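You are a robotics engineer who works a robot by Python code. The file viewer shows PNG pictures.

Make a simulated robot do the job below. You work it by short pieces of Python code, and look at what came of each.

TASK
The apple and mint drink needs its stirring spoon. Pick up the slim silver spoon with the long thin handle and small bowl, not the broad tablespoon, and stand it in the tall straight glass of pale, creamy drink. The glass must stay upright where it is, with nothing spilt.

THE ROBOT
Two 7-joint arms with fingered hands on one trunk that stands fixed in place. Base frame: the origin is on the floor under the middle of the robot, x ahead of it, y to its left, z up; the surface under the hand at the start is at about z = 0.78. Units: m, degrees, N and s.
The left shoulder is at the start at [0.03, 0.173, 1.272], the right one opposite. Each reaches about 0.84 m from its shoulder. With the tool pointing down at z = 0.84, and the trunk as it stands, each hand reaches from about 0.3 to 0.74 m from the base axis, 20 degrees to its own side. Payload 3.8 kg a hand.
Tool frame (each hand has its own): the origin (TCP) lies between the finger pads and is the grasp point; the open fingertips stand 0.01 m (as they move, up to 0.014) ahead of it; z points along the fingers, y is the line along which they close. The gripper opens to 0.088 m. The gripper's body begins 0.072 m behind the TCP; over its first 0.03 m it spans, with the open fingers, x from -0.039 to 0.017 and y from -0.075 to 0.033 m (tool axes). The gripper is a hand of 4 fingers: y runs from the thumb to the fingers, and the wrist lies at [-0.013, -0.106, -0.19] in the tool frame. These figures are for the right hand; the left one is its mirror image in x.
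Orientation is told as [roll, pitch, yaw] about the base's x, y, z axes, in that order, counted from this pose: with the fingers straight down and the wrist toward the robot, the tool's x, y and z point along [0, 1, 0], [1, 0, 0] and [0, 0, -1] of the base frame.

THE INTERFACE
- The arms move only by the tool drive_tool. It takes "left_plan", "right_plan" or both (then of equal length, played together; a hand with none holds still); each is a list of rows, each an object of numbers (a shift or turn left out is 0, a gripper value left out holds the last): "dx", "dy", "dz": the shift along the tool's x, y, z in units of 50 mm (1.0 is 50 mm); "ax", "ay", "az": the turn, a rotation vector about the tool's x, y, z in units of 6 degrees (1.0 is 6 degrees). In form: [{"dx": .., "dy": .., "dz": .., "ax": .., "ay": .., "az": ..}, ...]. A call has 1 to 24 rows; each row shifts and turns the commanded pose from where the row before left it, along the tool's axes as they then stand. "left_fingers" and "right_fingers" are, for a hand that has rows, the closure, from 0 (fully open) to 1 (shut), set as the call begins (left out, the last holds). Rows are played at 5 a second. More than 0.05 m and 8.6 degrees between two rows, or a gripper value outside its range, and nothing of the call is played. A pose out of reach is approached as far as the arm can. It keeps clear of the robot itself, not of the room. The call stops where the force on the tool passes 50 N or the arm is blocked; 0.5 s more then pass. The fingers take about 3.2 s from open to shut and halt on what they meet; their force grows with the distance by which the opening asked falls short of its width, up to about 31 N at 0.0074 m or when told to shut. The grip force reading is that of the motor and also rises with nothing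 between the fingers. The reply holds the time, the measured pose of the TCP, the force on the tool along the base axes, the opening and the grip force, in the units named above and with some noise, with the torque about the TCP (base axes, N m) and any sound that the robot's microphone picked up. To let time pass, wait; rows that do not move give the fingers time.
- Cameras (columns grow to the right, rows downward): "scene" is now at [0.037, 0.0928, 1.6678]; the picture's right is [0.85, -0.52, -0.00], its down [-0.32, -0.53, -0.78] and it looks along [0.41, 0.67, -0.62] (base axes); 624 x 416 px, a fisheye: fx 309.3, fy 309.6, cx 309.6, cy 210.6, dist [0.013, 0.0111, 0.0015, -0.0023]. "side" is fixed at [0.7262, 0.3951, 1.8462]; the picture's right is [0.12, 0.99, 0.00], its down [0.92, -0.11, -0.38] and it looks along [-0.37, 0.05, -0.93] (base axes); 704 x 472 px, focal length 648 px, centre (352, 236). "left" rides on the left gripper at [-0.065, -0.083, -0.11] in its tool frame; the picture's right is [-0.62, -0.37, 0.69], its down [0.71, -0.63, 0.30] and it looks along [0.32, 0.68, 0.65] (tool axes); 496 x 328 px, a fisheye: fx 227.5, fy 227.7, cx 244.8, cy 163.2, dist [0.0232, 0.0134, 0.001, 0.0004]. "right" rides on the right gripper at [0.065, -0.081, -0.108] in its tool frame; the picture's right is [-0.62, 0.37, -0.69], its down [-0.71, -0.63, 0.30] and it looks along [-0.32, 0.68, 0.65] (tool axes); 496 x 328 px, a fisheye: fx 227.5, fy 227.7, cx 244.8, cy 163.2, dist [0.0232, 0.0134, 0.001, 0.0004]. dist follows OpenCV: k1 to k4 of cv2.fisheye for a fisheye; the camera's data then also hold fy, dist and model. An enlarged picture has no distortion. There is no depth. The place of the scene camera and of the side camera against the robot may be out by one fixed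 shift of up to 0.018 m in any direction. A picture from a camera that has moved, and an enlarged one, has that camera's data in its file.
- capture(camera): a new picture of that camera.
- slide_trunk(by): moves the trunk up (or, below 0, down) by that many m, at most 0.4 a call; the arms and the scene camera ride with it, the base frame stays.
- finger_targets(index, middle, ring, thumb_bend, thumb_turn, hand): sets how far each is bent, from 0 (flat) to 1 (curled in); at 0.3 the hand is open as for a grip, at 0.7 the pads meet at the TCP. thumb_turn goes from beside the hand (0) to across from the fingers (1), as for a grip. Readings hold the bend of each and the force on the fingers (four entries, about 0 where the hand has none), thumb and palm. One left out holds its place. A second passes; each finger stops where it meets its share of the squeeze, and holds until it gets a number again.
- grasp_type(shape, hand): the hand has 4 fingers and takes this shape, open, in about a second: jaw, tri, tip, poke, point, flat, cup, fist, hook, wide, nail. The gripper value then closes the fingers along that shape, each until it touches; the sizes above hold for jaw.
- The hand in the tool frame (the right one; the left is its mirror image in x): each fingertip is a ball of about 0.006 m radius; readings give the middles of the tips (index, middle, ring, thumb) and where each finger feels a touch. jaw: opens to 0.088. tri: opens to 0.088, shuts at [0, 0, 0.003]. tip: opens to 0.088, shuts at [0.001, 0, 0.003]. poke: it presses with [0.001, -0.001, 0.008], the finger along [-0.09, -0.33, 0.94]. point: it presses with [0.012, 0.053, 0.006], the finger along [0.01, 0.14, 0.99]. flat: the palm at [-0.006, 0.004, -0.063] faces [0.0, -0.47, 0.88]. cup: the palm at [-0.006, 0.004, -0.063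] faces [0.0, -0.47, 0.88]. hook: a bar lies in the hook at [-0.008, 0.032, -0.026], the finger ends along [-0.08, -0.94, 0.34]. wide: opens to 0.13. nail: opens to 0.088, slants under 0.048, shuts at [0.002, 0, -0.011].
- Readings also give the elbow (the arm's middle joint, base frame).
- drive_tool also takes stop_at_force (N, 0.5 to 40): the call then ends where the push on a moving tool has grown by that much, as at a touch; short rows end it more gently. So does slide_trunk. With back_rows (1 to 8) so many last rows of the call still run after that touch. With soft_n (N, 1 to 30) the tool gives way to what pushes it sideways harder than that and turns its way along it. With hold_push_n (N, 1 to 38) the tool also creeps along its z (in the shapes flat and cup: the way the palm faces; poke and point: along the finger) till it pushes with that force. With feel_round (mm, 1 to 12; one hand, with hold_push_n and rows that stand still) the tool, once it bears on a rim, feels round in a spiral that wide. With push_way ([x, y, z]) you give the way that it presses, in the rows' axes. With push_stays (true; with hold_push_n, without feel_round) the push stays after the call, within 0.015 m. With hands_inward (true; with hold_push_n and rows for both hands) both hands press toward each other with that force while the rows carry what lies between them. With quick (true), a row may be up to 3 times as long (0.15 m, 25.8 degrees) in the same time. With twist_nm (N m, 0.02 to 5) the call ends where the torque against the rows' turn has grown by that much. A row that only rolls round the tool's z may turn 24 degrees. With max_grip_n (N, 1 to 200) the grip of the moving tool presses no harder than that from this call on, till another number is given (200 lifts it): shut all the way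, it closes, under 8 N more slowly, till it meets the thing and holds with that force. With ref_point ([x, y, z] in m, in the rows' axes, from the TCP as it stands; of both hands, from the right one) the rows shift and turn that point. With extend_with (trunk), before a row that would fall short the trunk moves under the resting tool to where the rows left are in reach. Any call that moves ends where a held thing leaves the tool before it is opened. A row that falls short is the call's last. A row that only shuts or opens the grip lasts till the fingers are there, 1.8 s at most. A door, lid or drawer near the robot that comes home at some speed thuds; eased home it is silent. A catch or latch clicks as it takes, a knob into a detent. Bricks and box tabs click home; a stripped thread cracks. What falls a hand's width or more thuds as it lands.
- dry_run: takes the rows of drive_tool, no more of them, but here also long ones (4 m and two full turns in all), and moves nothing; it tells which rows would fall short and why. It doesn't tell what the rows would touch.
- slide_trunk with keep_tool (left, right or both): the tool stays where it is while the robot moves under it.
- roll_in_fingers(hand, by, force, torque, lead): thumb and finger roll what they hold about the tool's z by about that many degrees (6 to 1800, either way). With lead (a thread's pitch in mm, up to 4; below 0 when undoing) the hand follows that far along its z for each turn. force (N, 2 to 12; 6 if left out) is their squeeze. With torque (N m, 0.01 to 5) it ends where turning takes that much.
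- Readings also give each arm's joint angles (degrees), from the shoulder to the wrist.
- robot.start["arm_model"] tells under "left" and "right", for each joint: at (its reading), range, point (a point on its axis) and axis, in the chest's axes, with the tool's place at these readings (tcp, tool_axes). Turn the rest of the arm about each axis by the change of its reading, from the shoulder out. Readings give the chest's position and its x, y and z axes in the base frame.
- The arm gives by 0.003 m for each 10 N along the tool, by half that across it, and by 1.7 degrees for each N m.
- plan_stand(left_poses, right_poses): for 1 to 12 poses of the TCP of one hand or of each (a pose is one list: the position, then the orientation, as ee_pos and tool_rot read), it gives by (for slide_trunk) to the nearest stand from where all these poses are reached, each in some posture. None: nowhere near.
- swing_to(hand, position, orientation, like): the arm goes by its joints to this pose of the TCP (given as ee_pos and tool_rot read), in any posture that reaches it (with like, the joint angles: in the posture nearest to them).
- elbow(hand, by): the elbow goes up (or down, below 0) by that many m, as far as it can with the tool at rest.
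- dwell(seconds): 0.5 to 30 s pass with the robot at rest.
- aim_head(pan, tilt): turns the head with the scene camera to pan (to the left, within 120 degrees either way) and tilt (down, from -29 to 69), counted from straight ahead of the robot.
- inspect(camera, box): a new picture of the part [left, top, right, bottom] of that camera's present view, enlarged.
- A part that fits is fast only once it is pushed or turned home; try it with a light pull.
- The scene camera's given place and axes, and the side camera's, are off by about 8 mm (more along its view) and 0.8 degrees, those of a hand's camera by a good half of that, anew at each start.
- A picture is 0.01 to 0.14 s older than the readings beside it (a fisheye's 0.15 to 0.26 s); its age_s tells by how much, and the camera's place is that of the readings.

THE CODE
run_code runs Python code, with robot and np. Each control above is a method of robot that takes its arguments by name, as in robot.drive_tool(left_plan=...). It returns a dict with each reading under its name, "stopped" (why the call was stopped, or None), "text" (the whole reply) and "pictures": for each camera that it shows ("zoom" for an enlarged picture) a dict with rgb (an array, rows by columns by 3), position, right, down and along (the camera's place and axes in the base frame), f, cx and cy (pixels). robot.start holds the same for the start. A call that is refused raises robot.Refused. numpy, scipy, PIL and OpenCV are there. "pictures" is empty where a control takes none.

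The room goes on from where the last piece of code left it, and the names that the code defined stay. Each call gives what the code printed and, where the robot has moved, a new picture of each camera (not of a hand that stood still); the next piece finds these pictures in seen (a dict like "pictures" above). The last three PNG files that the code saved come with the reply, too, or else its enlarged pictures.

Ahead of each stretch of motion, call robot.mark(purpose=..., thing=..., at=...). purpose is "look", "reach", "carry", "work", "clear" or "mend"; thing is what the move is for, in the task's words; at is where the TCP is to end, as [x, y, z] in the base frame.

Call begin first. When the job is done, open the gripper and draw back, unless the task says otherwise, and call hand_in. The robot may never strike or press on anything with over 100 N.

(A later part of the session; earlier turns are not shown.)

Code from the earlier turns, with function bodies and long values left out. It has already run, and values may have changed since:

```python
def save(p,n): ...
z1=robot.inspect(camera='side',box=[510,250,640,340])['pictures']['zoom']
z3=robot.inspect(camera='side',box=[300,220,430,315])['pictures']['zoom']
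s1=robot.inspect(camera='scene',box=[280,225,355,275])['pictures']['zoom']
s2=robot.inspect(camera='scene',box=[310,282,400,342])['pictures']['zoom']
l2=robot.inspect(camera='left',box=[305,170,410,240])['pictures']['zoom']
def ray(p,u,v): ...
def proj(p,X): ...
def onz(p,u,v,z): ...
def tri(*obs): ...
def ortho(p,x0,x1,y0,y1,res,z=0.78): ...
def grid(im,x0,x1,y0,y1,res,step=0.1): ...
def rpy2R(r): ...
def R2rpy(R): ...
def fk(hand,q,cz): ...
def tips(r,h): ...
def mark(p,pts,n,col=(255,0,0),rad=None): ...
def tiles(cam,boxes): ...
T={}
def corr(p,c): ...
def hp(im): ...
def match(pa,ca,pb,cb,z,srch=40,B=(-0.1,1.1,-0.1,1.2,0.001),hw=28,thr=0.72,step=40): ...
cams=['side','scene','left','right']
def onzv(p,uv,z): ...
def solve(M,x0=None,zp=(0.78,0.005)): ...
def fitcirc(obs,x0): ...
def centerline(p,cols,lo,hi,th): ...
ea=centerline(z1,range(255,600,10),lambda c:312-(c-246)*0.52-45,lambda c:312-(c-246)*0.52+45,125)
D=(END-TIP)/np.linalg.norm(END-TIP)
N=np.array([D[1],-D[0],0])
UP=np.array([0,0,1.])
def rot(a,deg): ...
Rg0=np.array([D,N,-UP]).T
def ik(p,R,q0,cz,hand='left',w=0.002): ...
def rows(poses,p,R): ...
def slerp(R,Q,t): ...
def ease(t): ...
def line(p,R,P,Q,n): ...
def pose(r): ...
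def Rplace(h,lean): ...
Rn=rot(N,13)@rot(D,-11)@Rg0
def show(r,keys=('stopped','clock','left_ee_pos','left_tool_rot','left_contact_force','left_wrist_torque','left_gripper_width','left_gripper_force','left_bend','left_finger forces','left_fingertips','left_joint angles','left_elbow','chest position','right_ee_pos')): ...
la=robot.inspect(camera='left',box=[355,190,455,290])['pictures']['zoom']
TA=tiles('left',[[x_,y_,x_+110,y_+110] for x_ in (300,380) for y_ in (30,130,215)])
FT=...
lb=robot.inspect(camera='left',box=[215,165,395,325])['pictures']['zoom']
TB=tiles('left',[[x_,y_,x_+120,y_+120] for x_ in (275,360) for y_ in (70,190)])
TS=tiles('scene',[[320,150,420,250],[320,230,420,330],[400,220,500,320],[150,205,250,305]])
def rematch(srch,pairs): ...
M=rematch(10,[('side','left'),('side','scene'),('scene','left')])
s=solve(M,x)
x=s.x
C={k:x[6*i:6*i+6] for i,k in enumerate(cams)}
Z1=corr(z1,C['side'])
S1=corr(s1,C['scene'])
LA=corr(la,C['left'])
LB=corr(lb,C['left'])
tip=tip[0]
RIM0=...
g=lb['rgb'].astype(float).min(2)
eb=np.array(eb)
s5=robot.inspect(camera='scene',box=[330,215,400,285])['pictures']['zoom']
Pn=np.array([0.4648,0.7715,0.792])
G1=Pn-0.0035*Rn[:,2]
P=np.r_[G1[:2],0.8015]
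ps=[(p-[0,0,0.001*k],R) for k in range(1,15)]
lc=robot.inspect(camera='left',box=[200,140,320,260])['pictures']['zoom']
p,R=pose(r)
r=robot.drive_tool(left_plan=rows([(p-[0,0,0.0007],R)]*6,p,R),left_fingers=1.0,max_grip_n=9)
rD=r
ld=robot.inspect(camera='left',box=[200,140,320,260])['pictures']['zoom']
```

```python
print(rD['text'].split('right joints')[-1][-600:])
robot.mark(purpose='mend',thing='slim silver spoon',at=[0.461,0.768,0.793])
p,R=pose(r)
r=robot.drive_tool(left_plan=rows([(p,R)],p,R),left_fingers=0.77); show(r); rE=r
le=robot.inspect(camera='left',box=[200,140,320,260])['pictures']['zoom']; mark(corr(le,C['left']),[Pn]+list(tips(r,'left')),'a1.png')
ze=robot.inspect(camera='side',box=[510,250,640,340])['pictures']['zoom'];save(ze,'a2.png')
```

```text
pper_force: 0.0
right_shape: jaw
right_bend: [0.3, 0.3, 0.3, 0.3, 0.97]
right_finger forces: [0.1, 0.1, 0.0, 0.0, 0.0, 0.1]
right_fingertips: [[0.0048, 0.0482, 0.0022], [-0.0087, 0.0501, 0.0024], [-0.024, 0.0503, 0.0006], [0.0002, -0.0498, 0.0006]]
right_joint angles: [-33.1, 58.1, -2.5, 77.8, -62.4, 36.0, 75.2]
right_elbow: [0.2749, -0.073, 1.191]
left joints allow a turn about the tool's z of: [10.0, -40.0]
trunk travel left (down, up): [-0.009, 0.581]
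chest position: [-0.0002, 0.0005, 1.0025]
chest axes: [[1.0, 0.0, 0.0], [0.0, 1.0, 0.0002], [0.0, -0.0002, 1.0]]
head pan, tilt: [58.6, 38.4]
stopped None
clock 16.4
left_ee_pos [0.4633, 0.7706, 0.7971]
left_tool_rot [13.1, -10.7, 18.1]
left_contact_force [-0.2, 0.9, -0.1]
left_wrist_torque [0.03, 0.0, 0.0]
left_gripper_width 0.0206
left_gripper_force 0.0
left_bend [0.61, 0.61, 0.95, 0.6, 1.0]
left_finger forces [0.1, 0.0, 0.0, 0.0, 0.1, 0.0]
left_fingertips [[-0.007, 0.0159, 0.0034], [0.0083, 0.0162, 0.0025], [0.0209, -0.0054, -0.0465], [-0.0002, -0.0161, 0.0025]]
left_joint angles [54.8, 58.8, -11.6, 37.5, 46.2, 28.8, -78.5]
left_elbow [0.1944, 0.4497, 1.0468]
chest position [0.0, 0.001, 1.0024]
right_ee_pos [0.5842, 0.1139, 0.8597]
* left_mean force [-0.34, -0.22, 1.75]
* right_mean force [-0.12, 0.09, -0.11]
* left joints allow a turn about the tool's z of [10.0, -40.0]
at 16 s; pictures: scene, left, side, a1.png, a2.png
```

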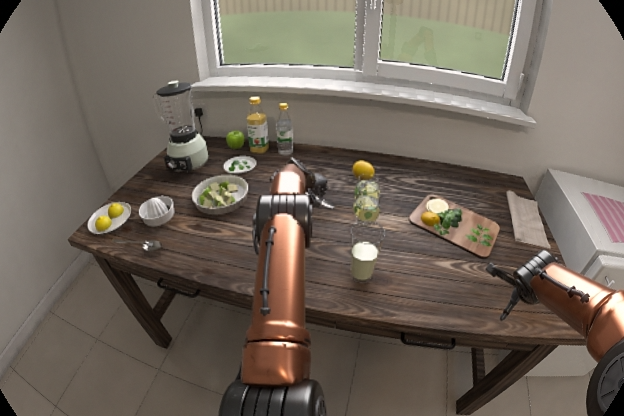

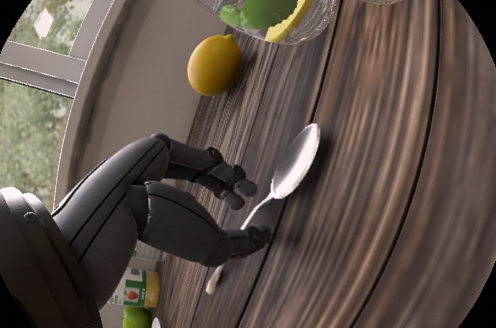

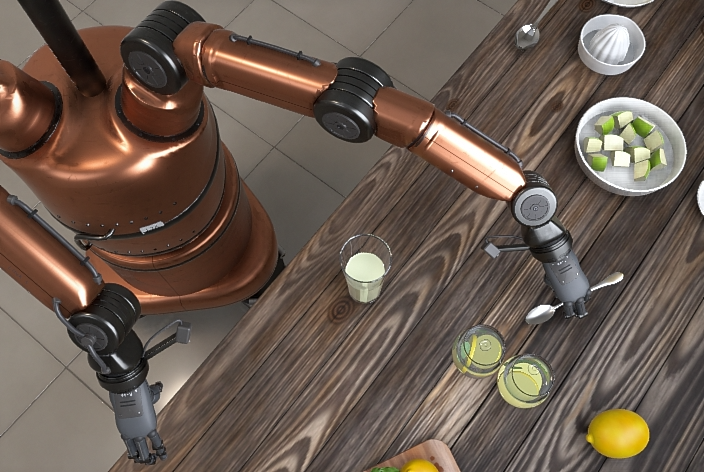

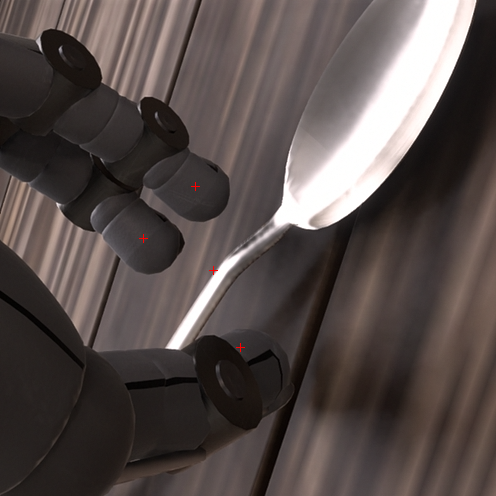

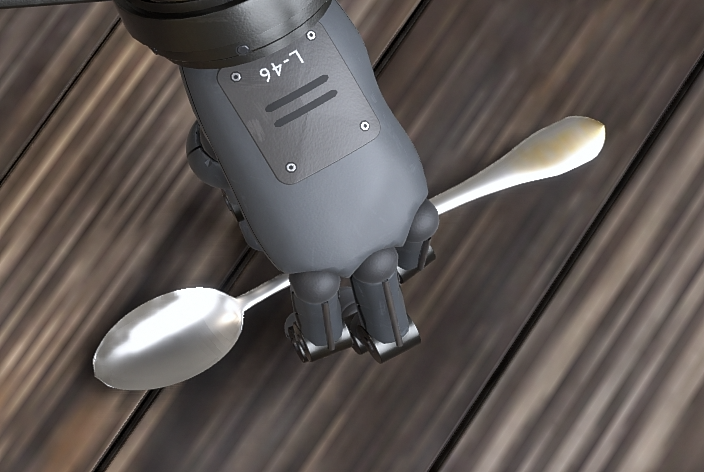

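```python
D2=rot(UP,-1.3)@D; N2=rot(UP,-1.3)@N
Rn2=rot(UP,-1.3)@rot(N,16)@rot(D,-5.5)@Rg0
p,R=pose(r); P=np.array([0.4618,0.7715,0.7918])
pl=rows(line(p,R,P,Rn2,4),p,R)
d=robot.dry_run(left_plan=pl); print(d['text'])
if 'every row is in reach' in d['text']:
    r=robot.drive_tool(left_plan=pl); print(r['left_ee_pos'],r['left_contact_force'],r['left_finger forces'],r['stopped'])
    save(robot.inspect(camera='left',box=[200,140,320,260])['pictures']['zoom'],'a0.png')
    r=robot.drive_tool(left_plan=[{}]*3,left_fingers=1.0,max_grip_n=7); show(r); rF=r
    lf=robot.inspect(camera='left',box=[200,140,320,260])['pictures']['zoom']; save(lf,'a1.png')
    save(robot.inspect(camera='side',box=[510,250,640,340])['pictures']['zoom'],'a2.png')
```

```text
every row is in reach
left fingertips at the last pose, as now bent (base frame): [[0.48, 0.77, 0.789], [0.476, 0.783, 0.793], [0.451, 0.774, 0.842], [0.447, 0.766, 0.788]]
[0.463, 0.7698, 0.7918] [-0.2, 0.2, 1.5] [0.1, 0.0, 0.0, 0.0, 1.7, 0.0] None
stopped None
clock 19.3
left_ee_pos [0.4627, 0.7698, 0.7914]
left_tool_rot [16.3, -5.2, 17.2]
left_contact_force [0.2, -1.5, 1.9]
left_wrist_torque [-0.04, 0.0, -0.02]
left_gripper_width 0.0
left_gripper_force 7.4
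left_bend [0.71, 0.71, 1.0, 0.72, 1.0]
left_finger forces [0.0, 0.0, 0.1, 0.0, 0.0, 0.0]
left_fingertips [[-0.0071, 0.0026, 0.0026], [0.0074, 0.0025, 0.0023], [0.0212, -0.0063, -0.052], [-0.0003, -0.0029, 0.0014]]
left_joint angles [51.8, 62.9, -20.5, 29.5, 40.0, 33.5, -68.2]
left_elbow [0.2063, 0.4437, 1.0285]
chest position [-0.0001, 0.0007, 1.0025]
right_ee_pos [0.5841, 0.1137, 0.8597]
* left_mean force [0.33, -0.16, 1.9]
* right_mean force [-0.04, -0.13, -0.1]
* left joints allow a turn about the tool's z of [0.0, -80.0]
at 19 s; pictures: scene, left, side, a0.png, a1.png, a2.png
```

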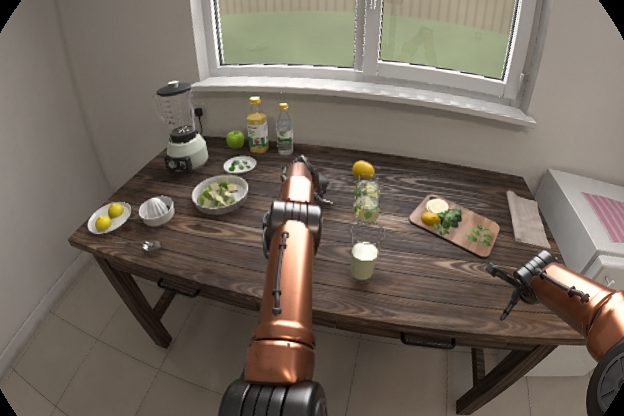

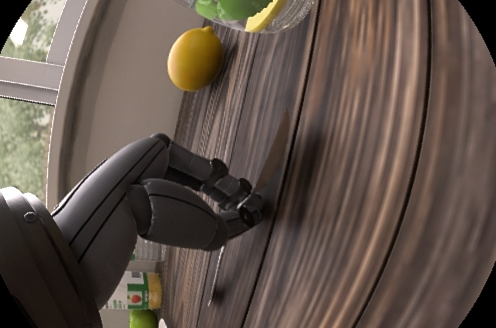

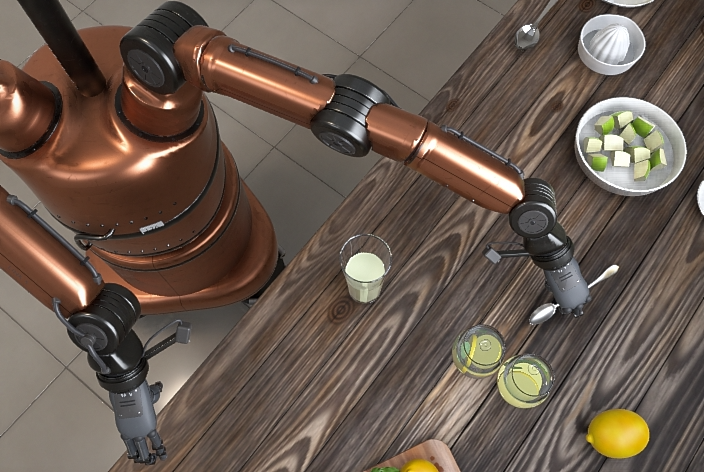

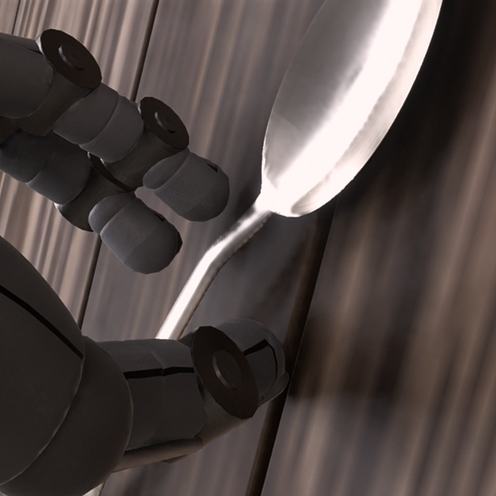

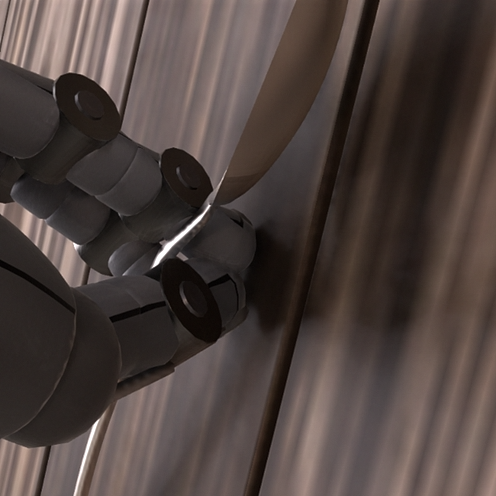

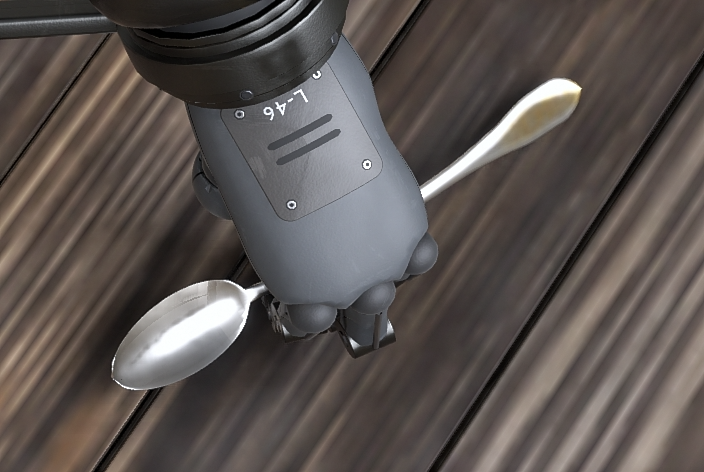

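```python
p,R=pose(r); P=p+[-0.125,-0.10,0.002]
robot.mark(purpose='carry',thing='slim silver spoon',at=P.tolist())
ps=line(p,R,P,R,18); ps=[(a+[0,0,0.003*min(1,(k+1)/1.5,(17-k)/2)],b) for k,(a,b) in enumerate(ps)]
r=robot.drive_tool(left_plan=rows(ps,p,R)); show(r); rG=r
lg=robot.inspect(camera='left',box=[180,100,340,310])['pictures']['zoom']; save(lg,'a1.png')
```

```text
stopped None
clock 23.2
left_ee_pos [0.3398, 0.6713, 0.7931]
left_tool_rot [16.4, -5.1, 17.1]
left_contact_force [0.1, -0.1, -0.6]
left_wrist_torque [-0.02, 0.06, 0.0]
left_gripper_width 0.0
left_gripper_force 2.9
left_bend [0.7, 0.71, 0.99, 0.71, 1.0]
left_finger forces [0.1, 0.0, 0.1, 0.0, 0.0, 0.1]
left_fingertips [[-0.0069, 0.0016, 0.0041], [0.0072, 0.0038, 0.0027], [0.0214, -0.0053, -0.0514], [0.0007, -0.0037, 0.0024]]
left_joint angles [89.4, 35.3, 36.6, 95.4, 46.9, -2.9, -111.8]
left_elbow [0.0552, 0.4562, 1.1646]
chest position [0.0, 0.001, 1.0024]
right_ee_pos [0.5842, 0.1139, 0.8596]
* left joints allow a turn about the tool's z of [100.0, -180.0]
at 23 s; pictures: scene, left, side, a1.png
```

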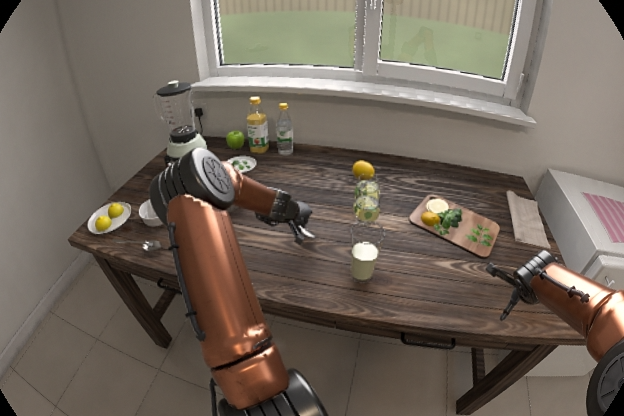

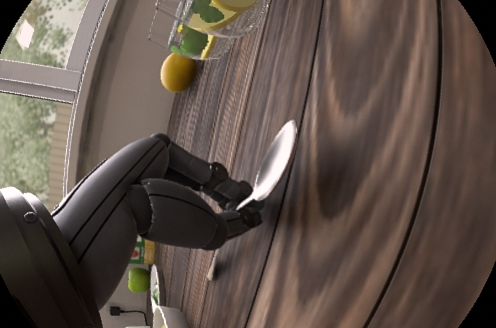

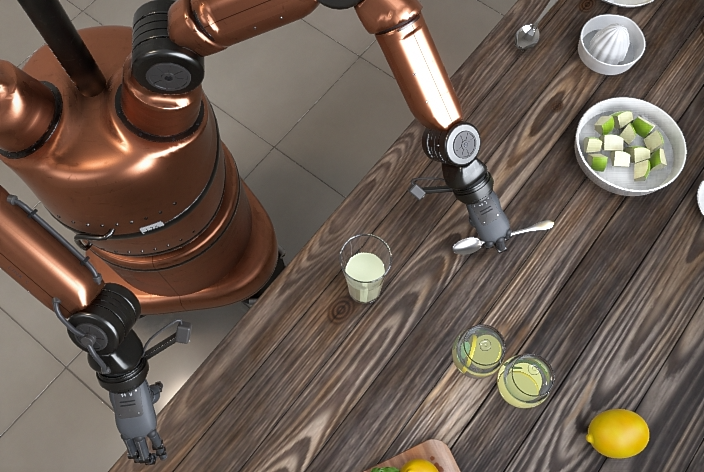

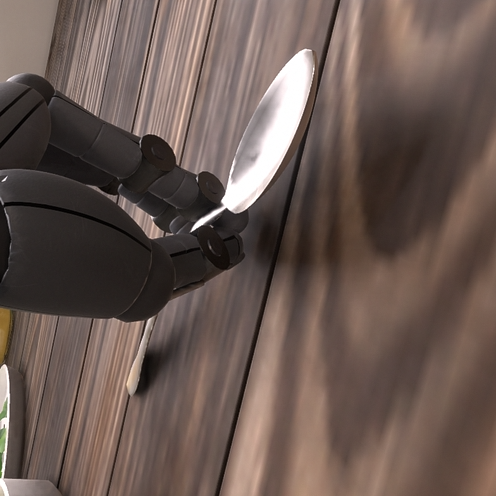

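```python
r=robot.drive_tool(left_plan=[{}],left_fingers=0.62); show(r); rH=r
lh=robot.inspect(camera='left',box=[180,100,340,310])['pictures']['zoom']; save(lh,'a1.png')
zh=robot.inspect(camera='side',box=[440,190,570,277])['pictures']['zoom']; mark(corr(zh,C['side']),tips(r,'left'),'a2.png',rad=0.006)
sh=robot.inspect(camera='scene',box=[270,195,330,255])['pictures']['zoom']; mark(corr(sh,C['scene']),tips(r,'left'),'a3.png',rad=0.006)
```

```text
stopped None
clock 24.4
left_ee_pos [0.3399, 0.6712, 0.7933]
left_tool_rot [16.3, -5.2, 17.3]
left_contact_force [0.5, -0.2, 0.9]
left_wrist_torque [0.0, -0.03, 0.02]
left_gripper_width 0.0328
left_gripper_force 0.2
left_bend [0.55, 0.55, 0.95, 0.55, 1.0]
left_finger forces [0.0, 0.0, 0.1, 0.0, 0.2, 0.0]
left_fingertips [[-0.0068, 0.0222, 0.0029], [0.0079, 0.0223, 0.004], [0.0217, -0.006, -0.0461], [0.0005, -0.0244, 0.0026]]
left_joint angles [89.3, 35.3, 36.5, 95.4, 47.0, -2.9, -111.8]
left_elbow [0.0552, 0.4562, 1.1646]
chest position [-0.0001, 0.0009, 1.0025]
right_ee_pos [0.5841, 0.1139, 0.8597]
* left_mean force [-0.14, -0.14, -0.23]
* right_mean force [-0.02, -0.03, -0.22]
* left joints allow a turn about the tool's z of [100.0, -180.0]
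at 24 s; pictures: scene, left, side, a1.png, a2.png, a3.png
```

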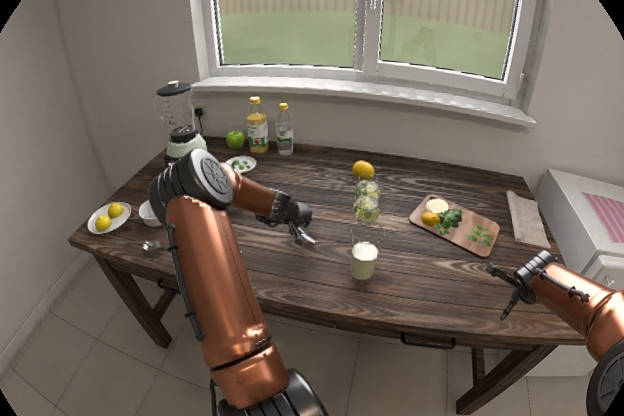

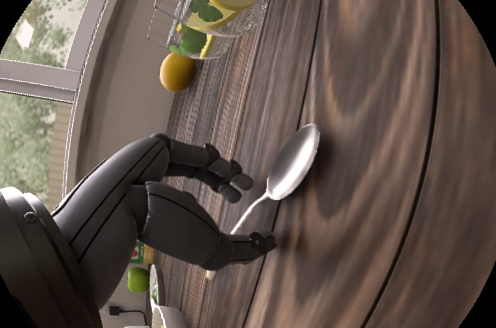

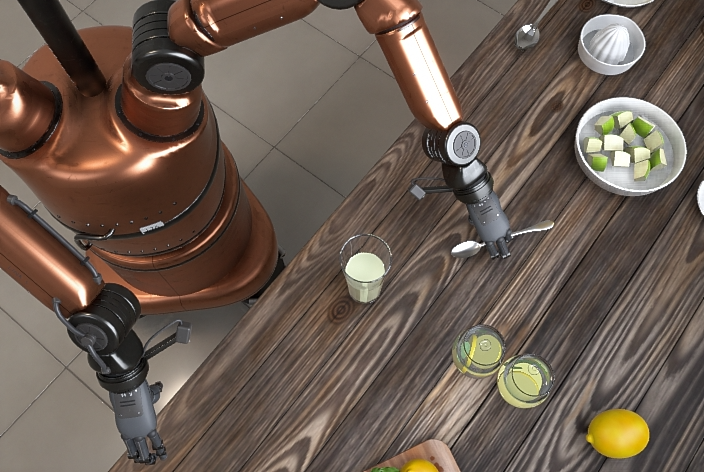

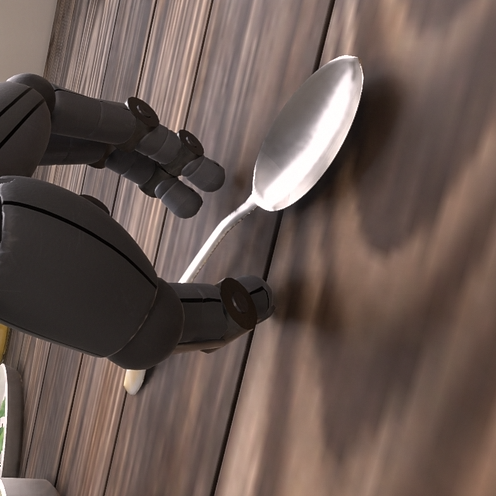

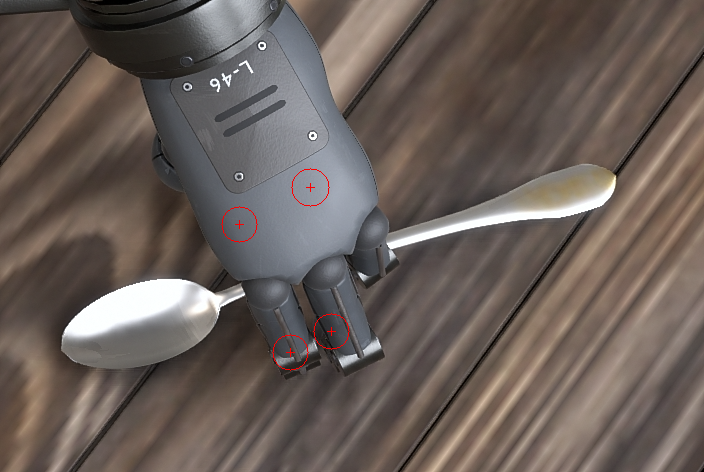

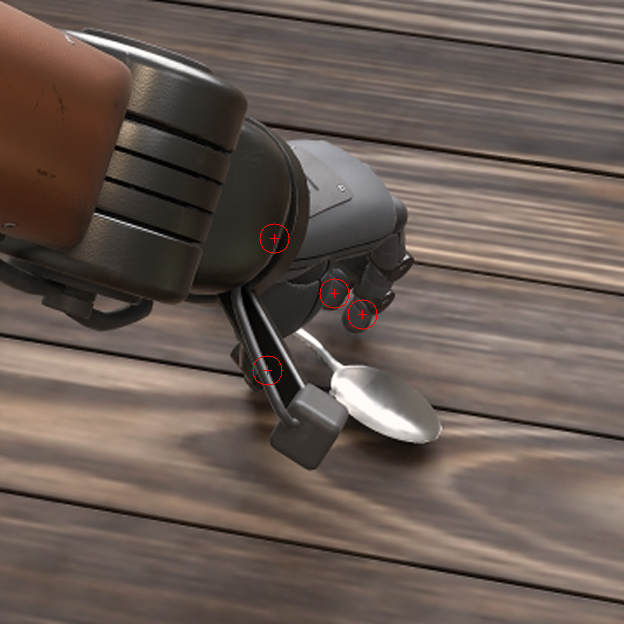

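```python
ZH=corr(zh,C['side']); LH=corr(lh,C['left']); SH=corr(sh,C['scene'])
print(tri((ZH,217,299),(LH,254,201),(SH,337,369)),tri((ZH,62,348),(LH,356,58),(SH,440,433)))
t2=onz(ZH,62,348,0.7925); n2=onz(ZH,217,299,0.787); e2=onz(ZH,616,179,0.7795); print(t2,n2,e2,onz(LH,254,201,0.787),onz(LH,356,58,0.7925))
D3=(e2-t2)*[1,1,0]; print(np.linalg.norm(D3)); D3/=np.linalg.norm(D3); N3=np.array([D3[1],-D3[0],0])
Rg=rot(D3,3)@np.array([D3,N3,-UP]).T
G2=np.r_[(t2+0.163*D3)[:2],0.7905]; print(G2,R2rpy(Rg))
robot.mark(purpose='reach',thing='slim silver spoon',at=G2.tolist())
p,R=pose(r); ps=line(p,R,G2+[0,0,0.004],Rg,9); ps=[(a+[0,0,0.004*np.sin(np.pi*(k+1)/9)],b) for k,(a,b) in enumerate(ps)]
r=robot.drive_tool(left_plan=rows(ps,p,R),left_fingers=0.67); show(r); rI=r
li=robot.inspect(camera='left',box=[200,140,320,260])['pictures']['zoom']; mark(corr(li,C['left']),[np.r_[G2[:2],0.786],e2]+list(tips(r,'left')),'a1.png')
zi=robot.inspect(camera='side',box=[440,190,570,277])['pictures']['zoom']; mark(corr(zi,C['side']),tips(r,'left'),'a2.png',rad=0.006)
```

```text
(array([0.3412, 0.6534, 0.7869]), [0.0003, 0.0006, 0.0004]) (array([0.3534, 0.5993, 0.7901]), [0.0011, 0.0014, 0.0008])
[0.3536 0.5998 0.7925] [0.341  0.6537 0.787 ] [0.3121 0.7944 0.7795] [0.3417 0.6531 0.787 ] [0.3504 0.5963 0.7925]
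0.19898651774270848
[0.3196 0.7592 0.7905] [ 0.      3.     12.0423]
stopped None
clock 26.7
left_ee_pos [0.3153, 0.7593, 0.7952]
left_tool_rot [-0.1, 3.1, 11.9]
left_contact_force [0.0, -0.2, -0.6]
left_wrist_torque [-0.03, 0.01, 0.02]
left_gripper_width 0.028
left_gripper_force 0.2
left_bend [0.56, 0.57, 0.95, 0.57, 1.0]
left_finger forces [0.0, 0.0, 0.1, 0.0, 0.0, 0.0]
left_fingertips [[-0.0073, 0.0209, 0.0043], [0.0069, 0.0189, 0.0027], [0.0204, -0.0055, -0.0467], [0.0001, -0.0214, 0.0019]]
left_joint angles [67.8, 53.8, -9.1, 38.6, 37.1, 56.2, -77.4]
left_elbow [0.1327, 0.4763, 1.0636]
chest position [0.0, 0.0009, 1.003]
right_ee_pos [0.5842, 0.1139, 0.8597]
* left joints allow a turn about the tool's z of [0.0, -120.0]
at 27 s; pictures: scene, left, side, a1.png, a2.png
```

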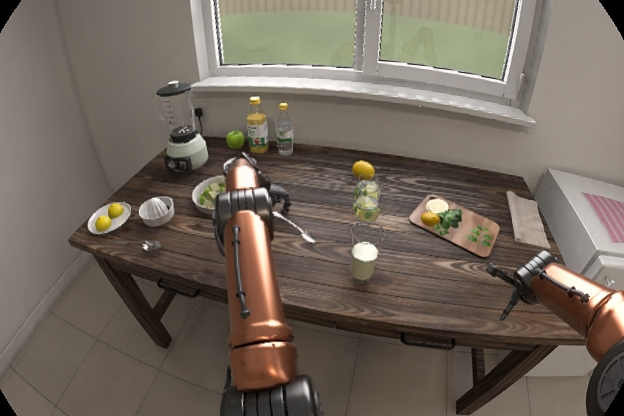

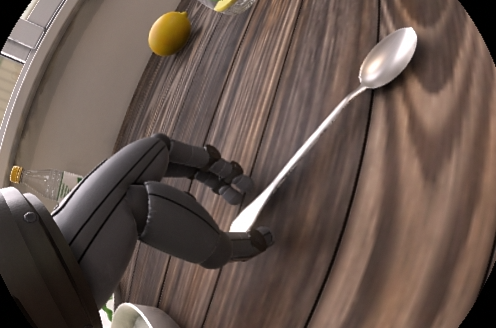

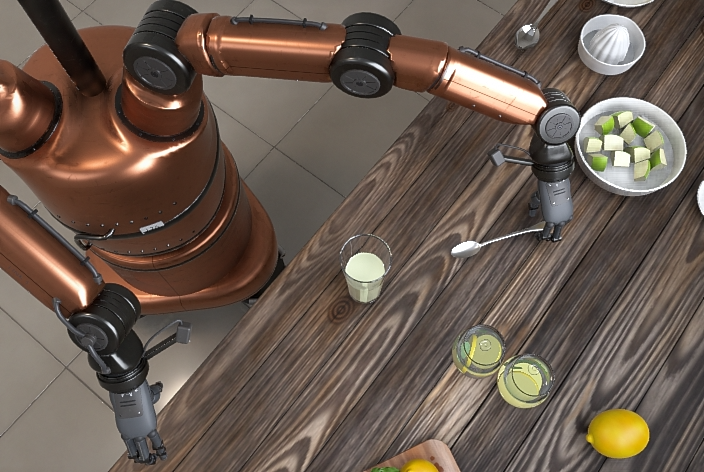

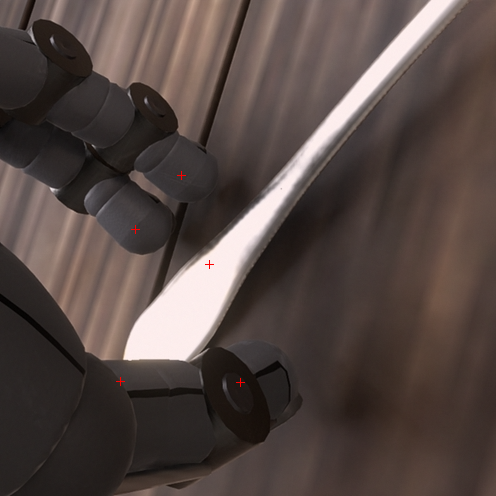

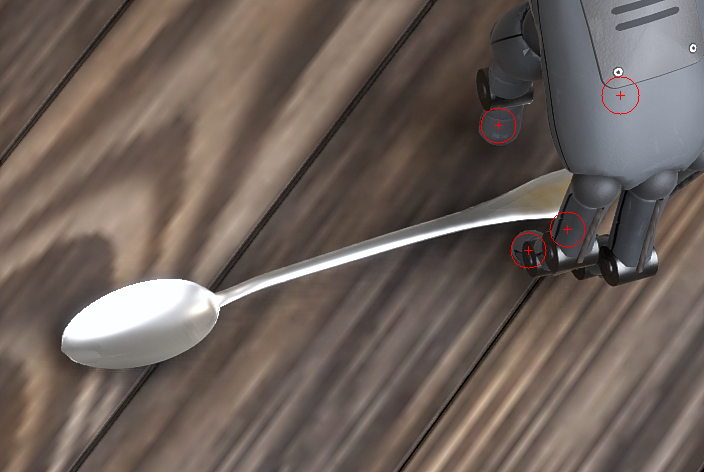

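```python
p,R=pose(r); off=(G2-p)*[1,1,0]+0.001*N3
ps=[(p+off*min(1,k/3)-[0,0,0.0009*k],R) for k in range(1,11)]
r=robot.drive_tool(left_plan=rows(ps,p,R),stop_at_force=1.2); show(r); print(tips(r,'left')); rJ=r
lj=robot.inspect(camera='left',box=[200,140,320,260])['pictures']['zoom']; save(lj,'a1.png')
zj=robot.inspect(camera='side',box=[470,190,587,268])['pictures']['zoom']; save(zj,'a2.png')
```

```text
stopped stopped in row 6 (left hand): the force on the tool changed by as much as was asked; the commanded pose now lies on the row's line, as far along as the tool got
clock 28.4
left_ee_pos [0.3227, 0.7593, 0.7916]
left_tool_rot [0.0, 3.1, 12.1]
left_contact_force [-0.4, -0.2, 1.4]
left_wrist_torque [0.02, 0.0, -0.02]
left_gripper_width 0.028
left_gripper_force 0.0
left_bend [0.56, 0.57, 0.95, 0.57, 1.0]
left_finger forces [0.5, 0.0, 0.0, 0.1, 0.1, 0.0]
left_fingertips [[-0.0073, 0.0209, 0.0043], [0.0069, 0.0189, 0.0027], [0.0204, -0.0055, -0.0467], [0.0001, -0.0214, 0.0019]]
left_joint angles [67.4, 55.0, -9.2, 36.9, 36.8, 56.3, -76.4]
left_elbow [0.1352, 0.4757, 1.0598]
chest position [-0.0001, 0.0009, 1.003]
right_ee_pos [0.5842, 0.1138, 0.8597]
* left_touch [[-0.0098, 0.0222, 0.0099], None, None, None]
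* left joints allow a turn about the tool's z of [0.0, -120.0]
* stopped in row 6 (left hand) the force on the tool changed by as much as was asked; the commanded pose now lies on the row's line, as far along as the tool got
[[0.3444 0.7565 0.7862]
 [0.3396 0.77   0.7879]
 [0.3155 0.7786 0.8385]
 [0.3017 0.7549 0.7909]]
at 28 s; pictures: scene, left, side, a1.png, a2.png
```

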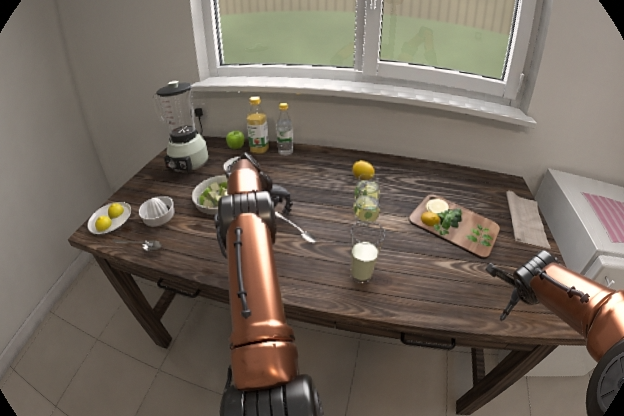

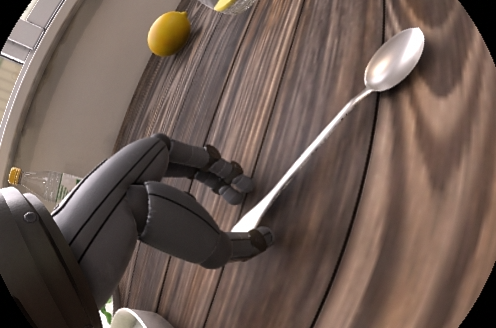

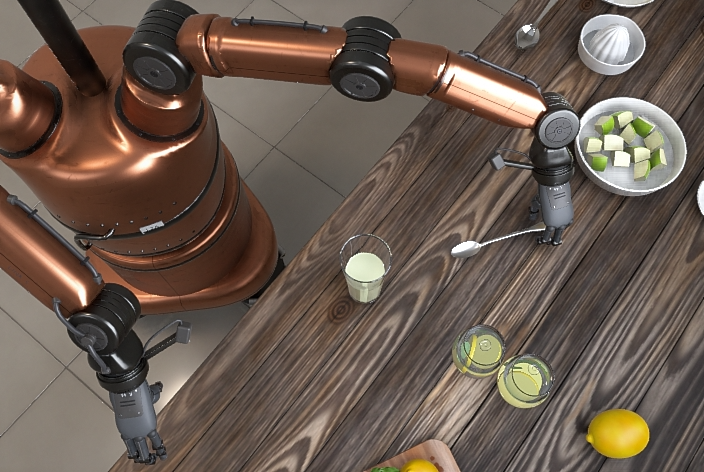

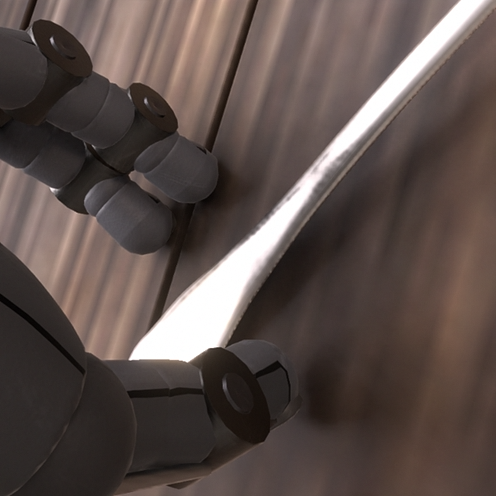

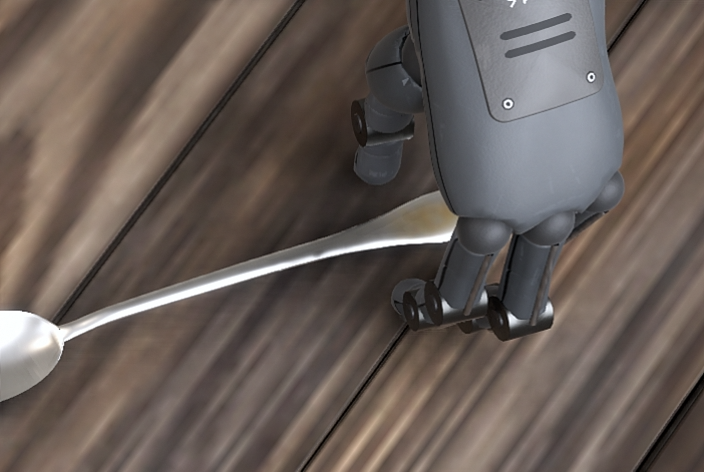

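```python
p,R=pose(r)
ps=[(p-0.0004*k*N3-[0,0,0.0005*k],R) for k in (1,2,3,3,3)]
r=robot.drive_tool(left_plan=rows(ps,p,R),left_fingers=1.0,max_grip_n=7); show(r); print(tips(r,'left')); rK=r
lk=robot.inspect(camera='left',box=[200,140,320,260])['pictures']['zoom']; save(lk,'a1.png')
zk=robot.inspect(camera='side',box=[445,190,587,285])['pictures']['zoom']; save(zk,'a2.png')
```

```text
stopped None
clock 30.6
left_ee_pos [0.3226, 0.7584, 0.7915]
left_tool_rot [0.0, 3.1, 12.0]
left_contact_force [-0.7, -1.4, 4.7]
left_wrist_torque [-0.01, 0.03, -0.02]
left_gripper_width 0.0033
left_gripper_force 4.9
left_bend [0.71, 0.7, 0.99, 0.67, 1.0]
left_finger forces [1.7, 3.0, 0.0, 0.0, 5.2, 0.0]
left_fingertips [[-0.0061, 0.0032, 0.0025], [0.0064, 0.0048, 0.0027], [0.0206, -0.0051, -0.0513], [0.0007, -0.0078, 0.0015]]
left_joint angles [67.3, 54.7, -9.2, 37.4, 36.8, 56.1, -76.6]
left_elbow [0.1358, 0.4749, 1.0614]
chest position [-0.0003, 0.0004, 1.003]
right_ee_pos [0.584, 0.1134, 0.8598]
* left_mean force [-0.77, -0.5, 4.15]
* left_touch [[-0.0077, 0.0017, 0.0058], [0.0098, 0.0034, 0.0088], None, [-0.0002, -0.0087, 0.0088]]
* right_mean force [-0.11, -0.09, -0.12]
* left joints allow a turn about the tool's z of [0.0, -120.0]
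[[0.3269 0.7531 0.7888]
 [0.3258 0.7656 0.7885]
 [0.316  0.7781 0.843 ]
 [0.3148 0.7574 0.7904]]
at 31 s; pictures: scene, left, side, a1.png, a2.png
```

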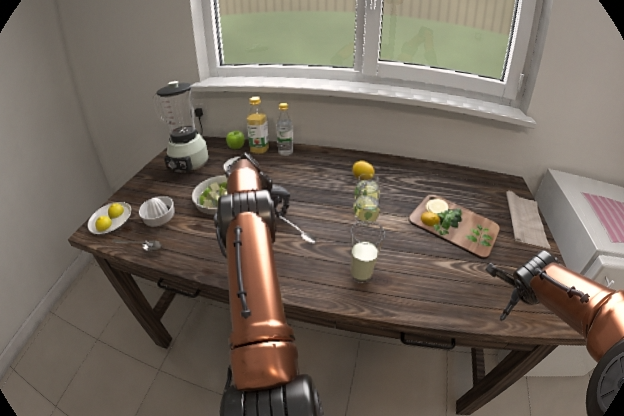

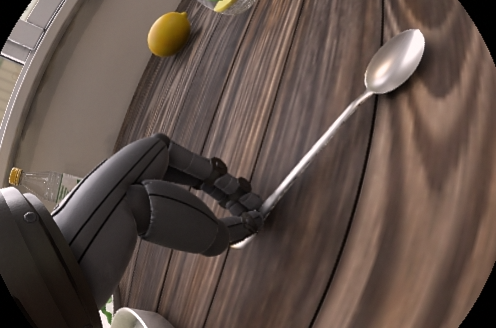

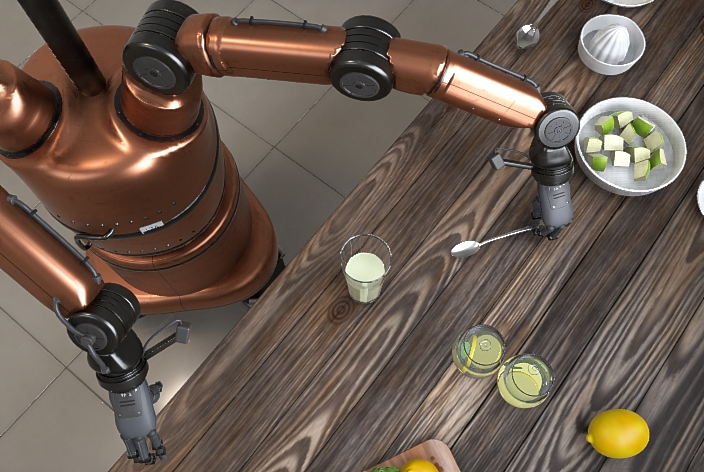

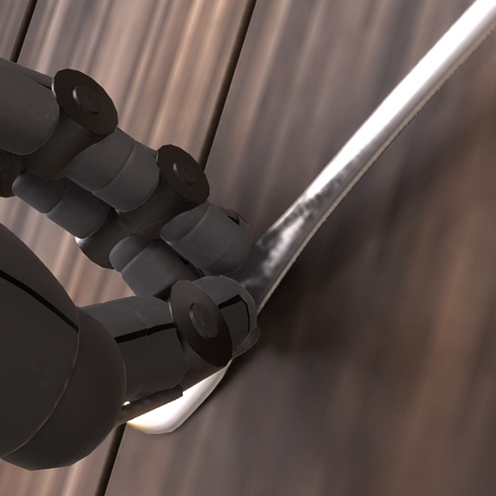

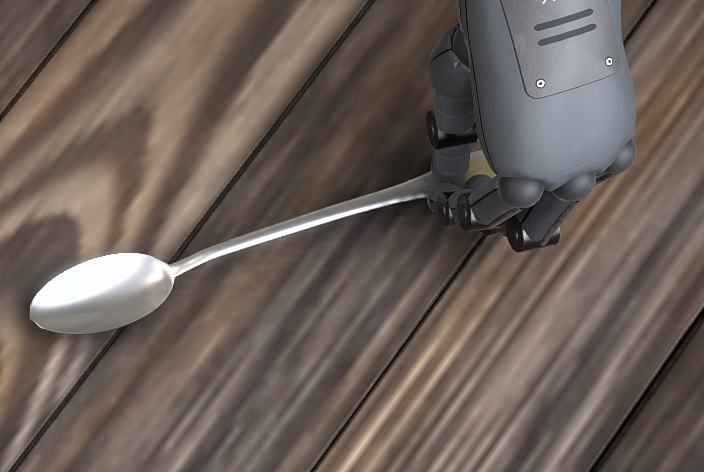

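```python
robot.mark(purpose='mend',thing='slim silver spoon',at=G2.tolist())
p,R=pose(r); Rv=np.array([D3,N3,-UP]).T
r=robot.drive_tool(left_plan=rows(line(p,R,np.r_[G2[:2],0.803],Rv,4),p,R),left_fingers=0.75)
r=robot.grasp_type(shape='nail',hand='left'); print(r['left_fingertips'])
r=robot.drive_tool(left_plan=[{'dz':0.01}]*8,left_fingers=0.72); show(r); print(tips(r,'left')); rL=r
ll=robot.inspect(camera='left',box=[190,140,310,260])['pictures']['zoom']; mark(corr(ll,C['left']),list(tips(r,'left')),'a1.png')
zl=robot.inspect(camera='side',box=[445,190,587,285])['pictures']['zoom']; mark(corr(zl,C['side']),tips(r,'left'),'a2.png')
```

```text
[[-0.0012, 0.0462, 0.0031], [0.007, -0.0019, -0.0377], [0.021, -0.0058, -0.0474], [-0.0005, -0.0501, 0.0]]
stopped None
clock 35.9
left_ee_pos [0.3193, 0.7597, 0.7971]
left_tool_rot [-0.2, -0.2, 11.9]
left_contact_force [0.1, 0.2, -0.6]
left_wrist_torque [-0.03, 0.0, 0.0]
left_gripper_width 0.0251
left_gripper_force 0.0
left_bend [0.7, 0.93, 0.95, 0.5, 1.0]
left_finger forces [0.0, 0.0, 0.0, 0.0, 0.0, 0.0]
left_fingertips [[-0.0024, 0.0184, -0.0097], [0.0068, -0.0031, -0.039], [0.021, -0.0058, -0.0474], [-0.0005, -0.0194, -0.0107]]
left_joint angles [69.4, 52.5, -6.3, 41.6, 39.5, 54.1, -81.0]
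left_elbow [0.1234, 0.4788, 1.0678]
chest position [-0.0001, 0.0009, 1.003]
right_ee_pos [0.5841, 0.1139, 0.8597]
* left joints allow a turn about the tool's z of [10.0, -120.0]
[[0.3378 0.7612 0.8069]
 [0.3147 0.7658 0.8361]
 [0.3091 0.7792 0.8444]
 [0.3004 0.7552 0.8077]]
at 36 s; pictures: scene, left, side, a1.png, a2.png
```

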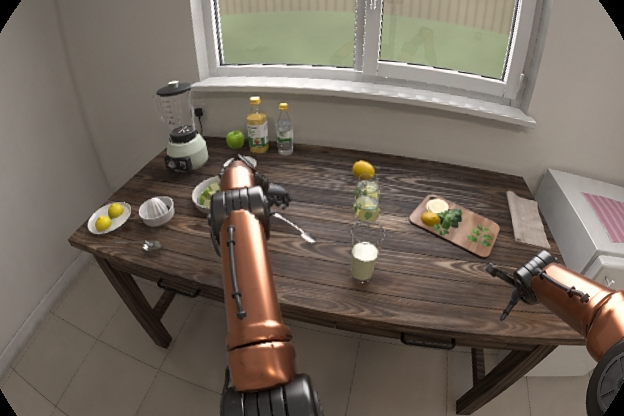

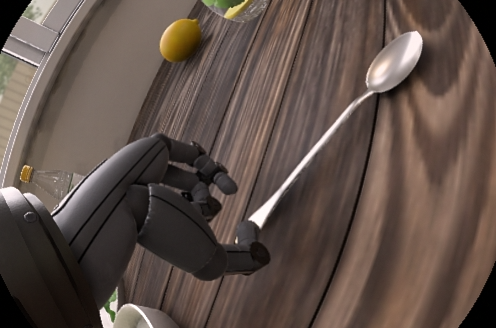

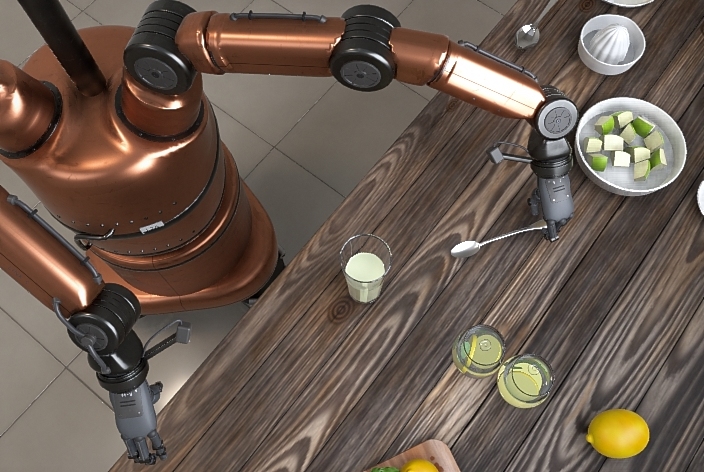

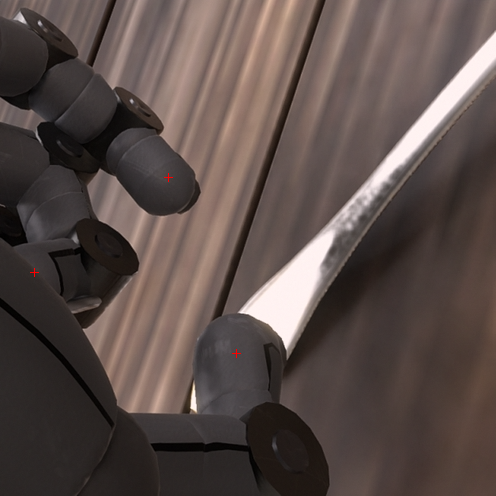

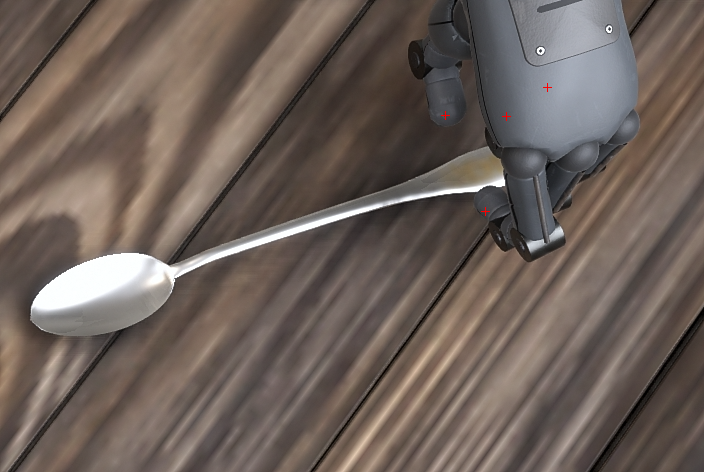

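```python
ZL=corr(zl,C['side']); LL=corr(ll,C['left'])
t2=onz(ZL,31,318,0.7925); m2=onz(ZL,470,172,0.784); D3=(m2-t2)*[1,1,0]; D3/=np.linalg.norm(D3); N3=np.array([D3[1],-D3[0],0])
Pp=np.r_[(t2+0.159*D3)[:2],0.785]; print(Pp,m2,(onz(LL,290,295,0.785)-Pp)@N3,(onz(LL,290,295,0.785)-Pp)@D3)
p,R=pose(r); tp=tips(r,'left'); mid=(tp[0]+tp[3])/2
P=p+np.r_[(Pp-mid)[:2],0.7905-mid[2]]; print(P)
r=robot.drive_tool(left_plan=rows(line(p,R,P,R,4),p,R)); print(r['left_ee_pos'],r['left_contact_force'])
r=robot.drive_tool(left_plan=[{}]*7,hold_push_n=3); show(r); print(tips(r,'left')); rM=r
lm=robot.inspect(camera='left',box=[190,140,310,260])['pictures']['zoom']; save(lm,'a1.png')
zm=robot.inspect(camera='side',box=[445,190,587,285])['pictures']['zoom']; save(zm,'a2.png')
```

```text
[0.317  0.7543 0.785 ] [0.3139 0.7674 0.784 ] -0.00038111114671236606 0.003786632330333094
[0.3172 0.7558 0.7803]
[0.3165, 0.7565, 0.782] [0.0, 0.5, -0.1]
stopped None
clock 38.6
left_ee_pos [0.3166, 0.7558, 0.7756]
left_tool_rot [-0.2, -0.3, 11.9]
left_contact_force [1.1, 0.9, 3.1]
left_wrist_torque [0.01, -0.02, -0.01]
left_gripper_width 0.0252
left_gripper_force 0.0
left_bend [0.7, 0.93, 0.95, 0.5, 1.0]
left_finger forces [2.1, 0.1, 0.0, 0.0, 0.3, 0.1]
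left_fingertips [[-0.0015, 0.0184, -0.0109], [0.0068, -0.0031, -0.039], [0.021, -0.0058, -0.0474], [-0.0009, -0.0194, -0.0127]]
left_joint angles [70.1, 53.7, -5.2, 43.5, 40.3, 51.6, -83.4]
left_elbow [0.1227, 0.4808, 1.0648]
chest position [-0.0001, 0.0008, 1.003]
right_ee_pos [0.5841, 0.1138, 0.8597]
* left_mean force [-0.01, -0.06, 0.93]
* left_touch [[-0.0056, 0.0149, -0.0051], None, None, [-0.0013, -0.0193, -0.0049]]
* right_mean force [0.08, -0.12, -0.14]
* left joints allow a turn about the tool's z of [10.0, -120.0]
[[0.3348 0.7582 0.7866]
 [0.3119 0.7619 0.8146]
 [0.3063 0.7753 0.8229]
 [0.2977 0.7509 0.7882]]
at 39 s; pictures: scene, left, side, a1.png, a2.png
```

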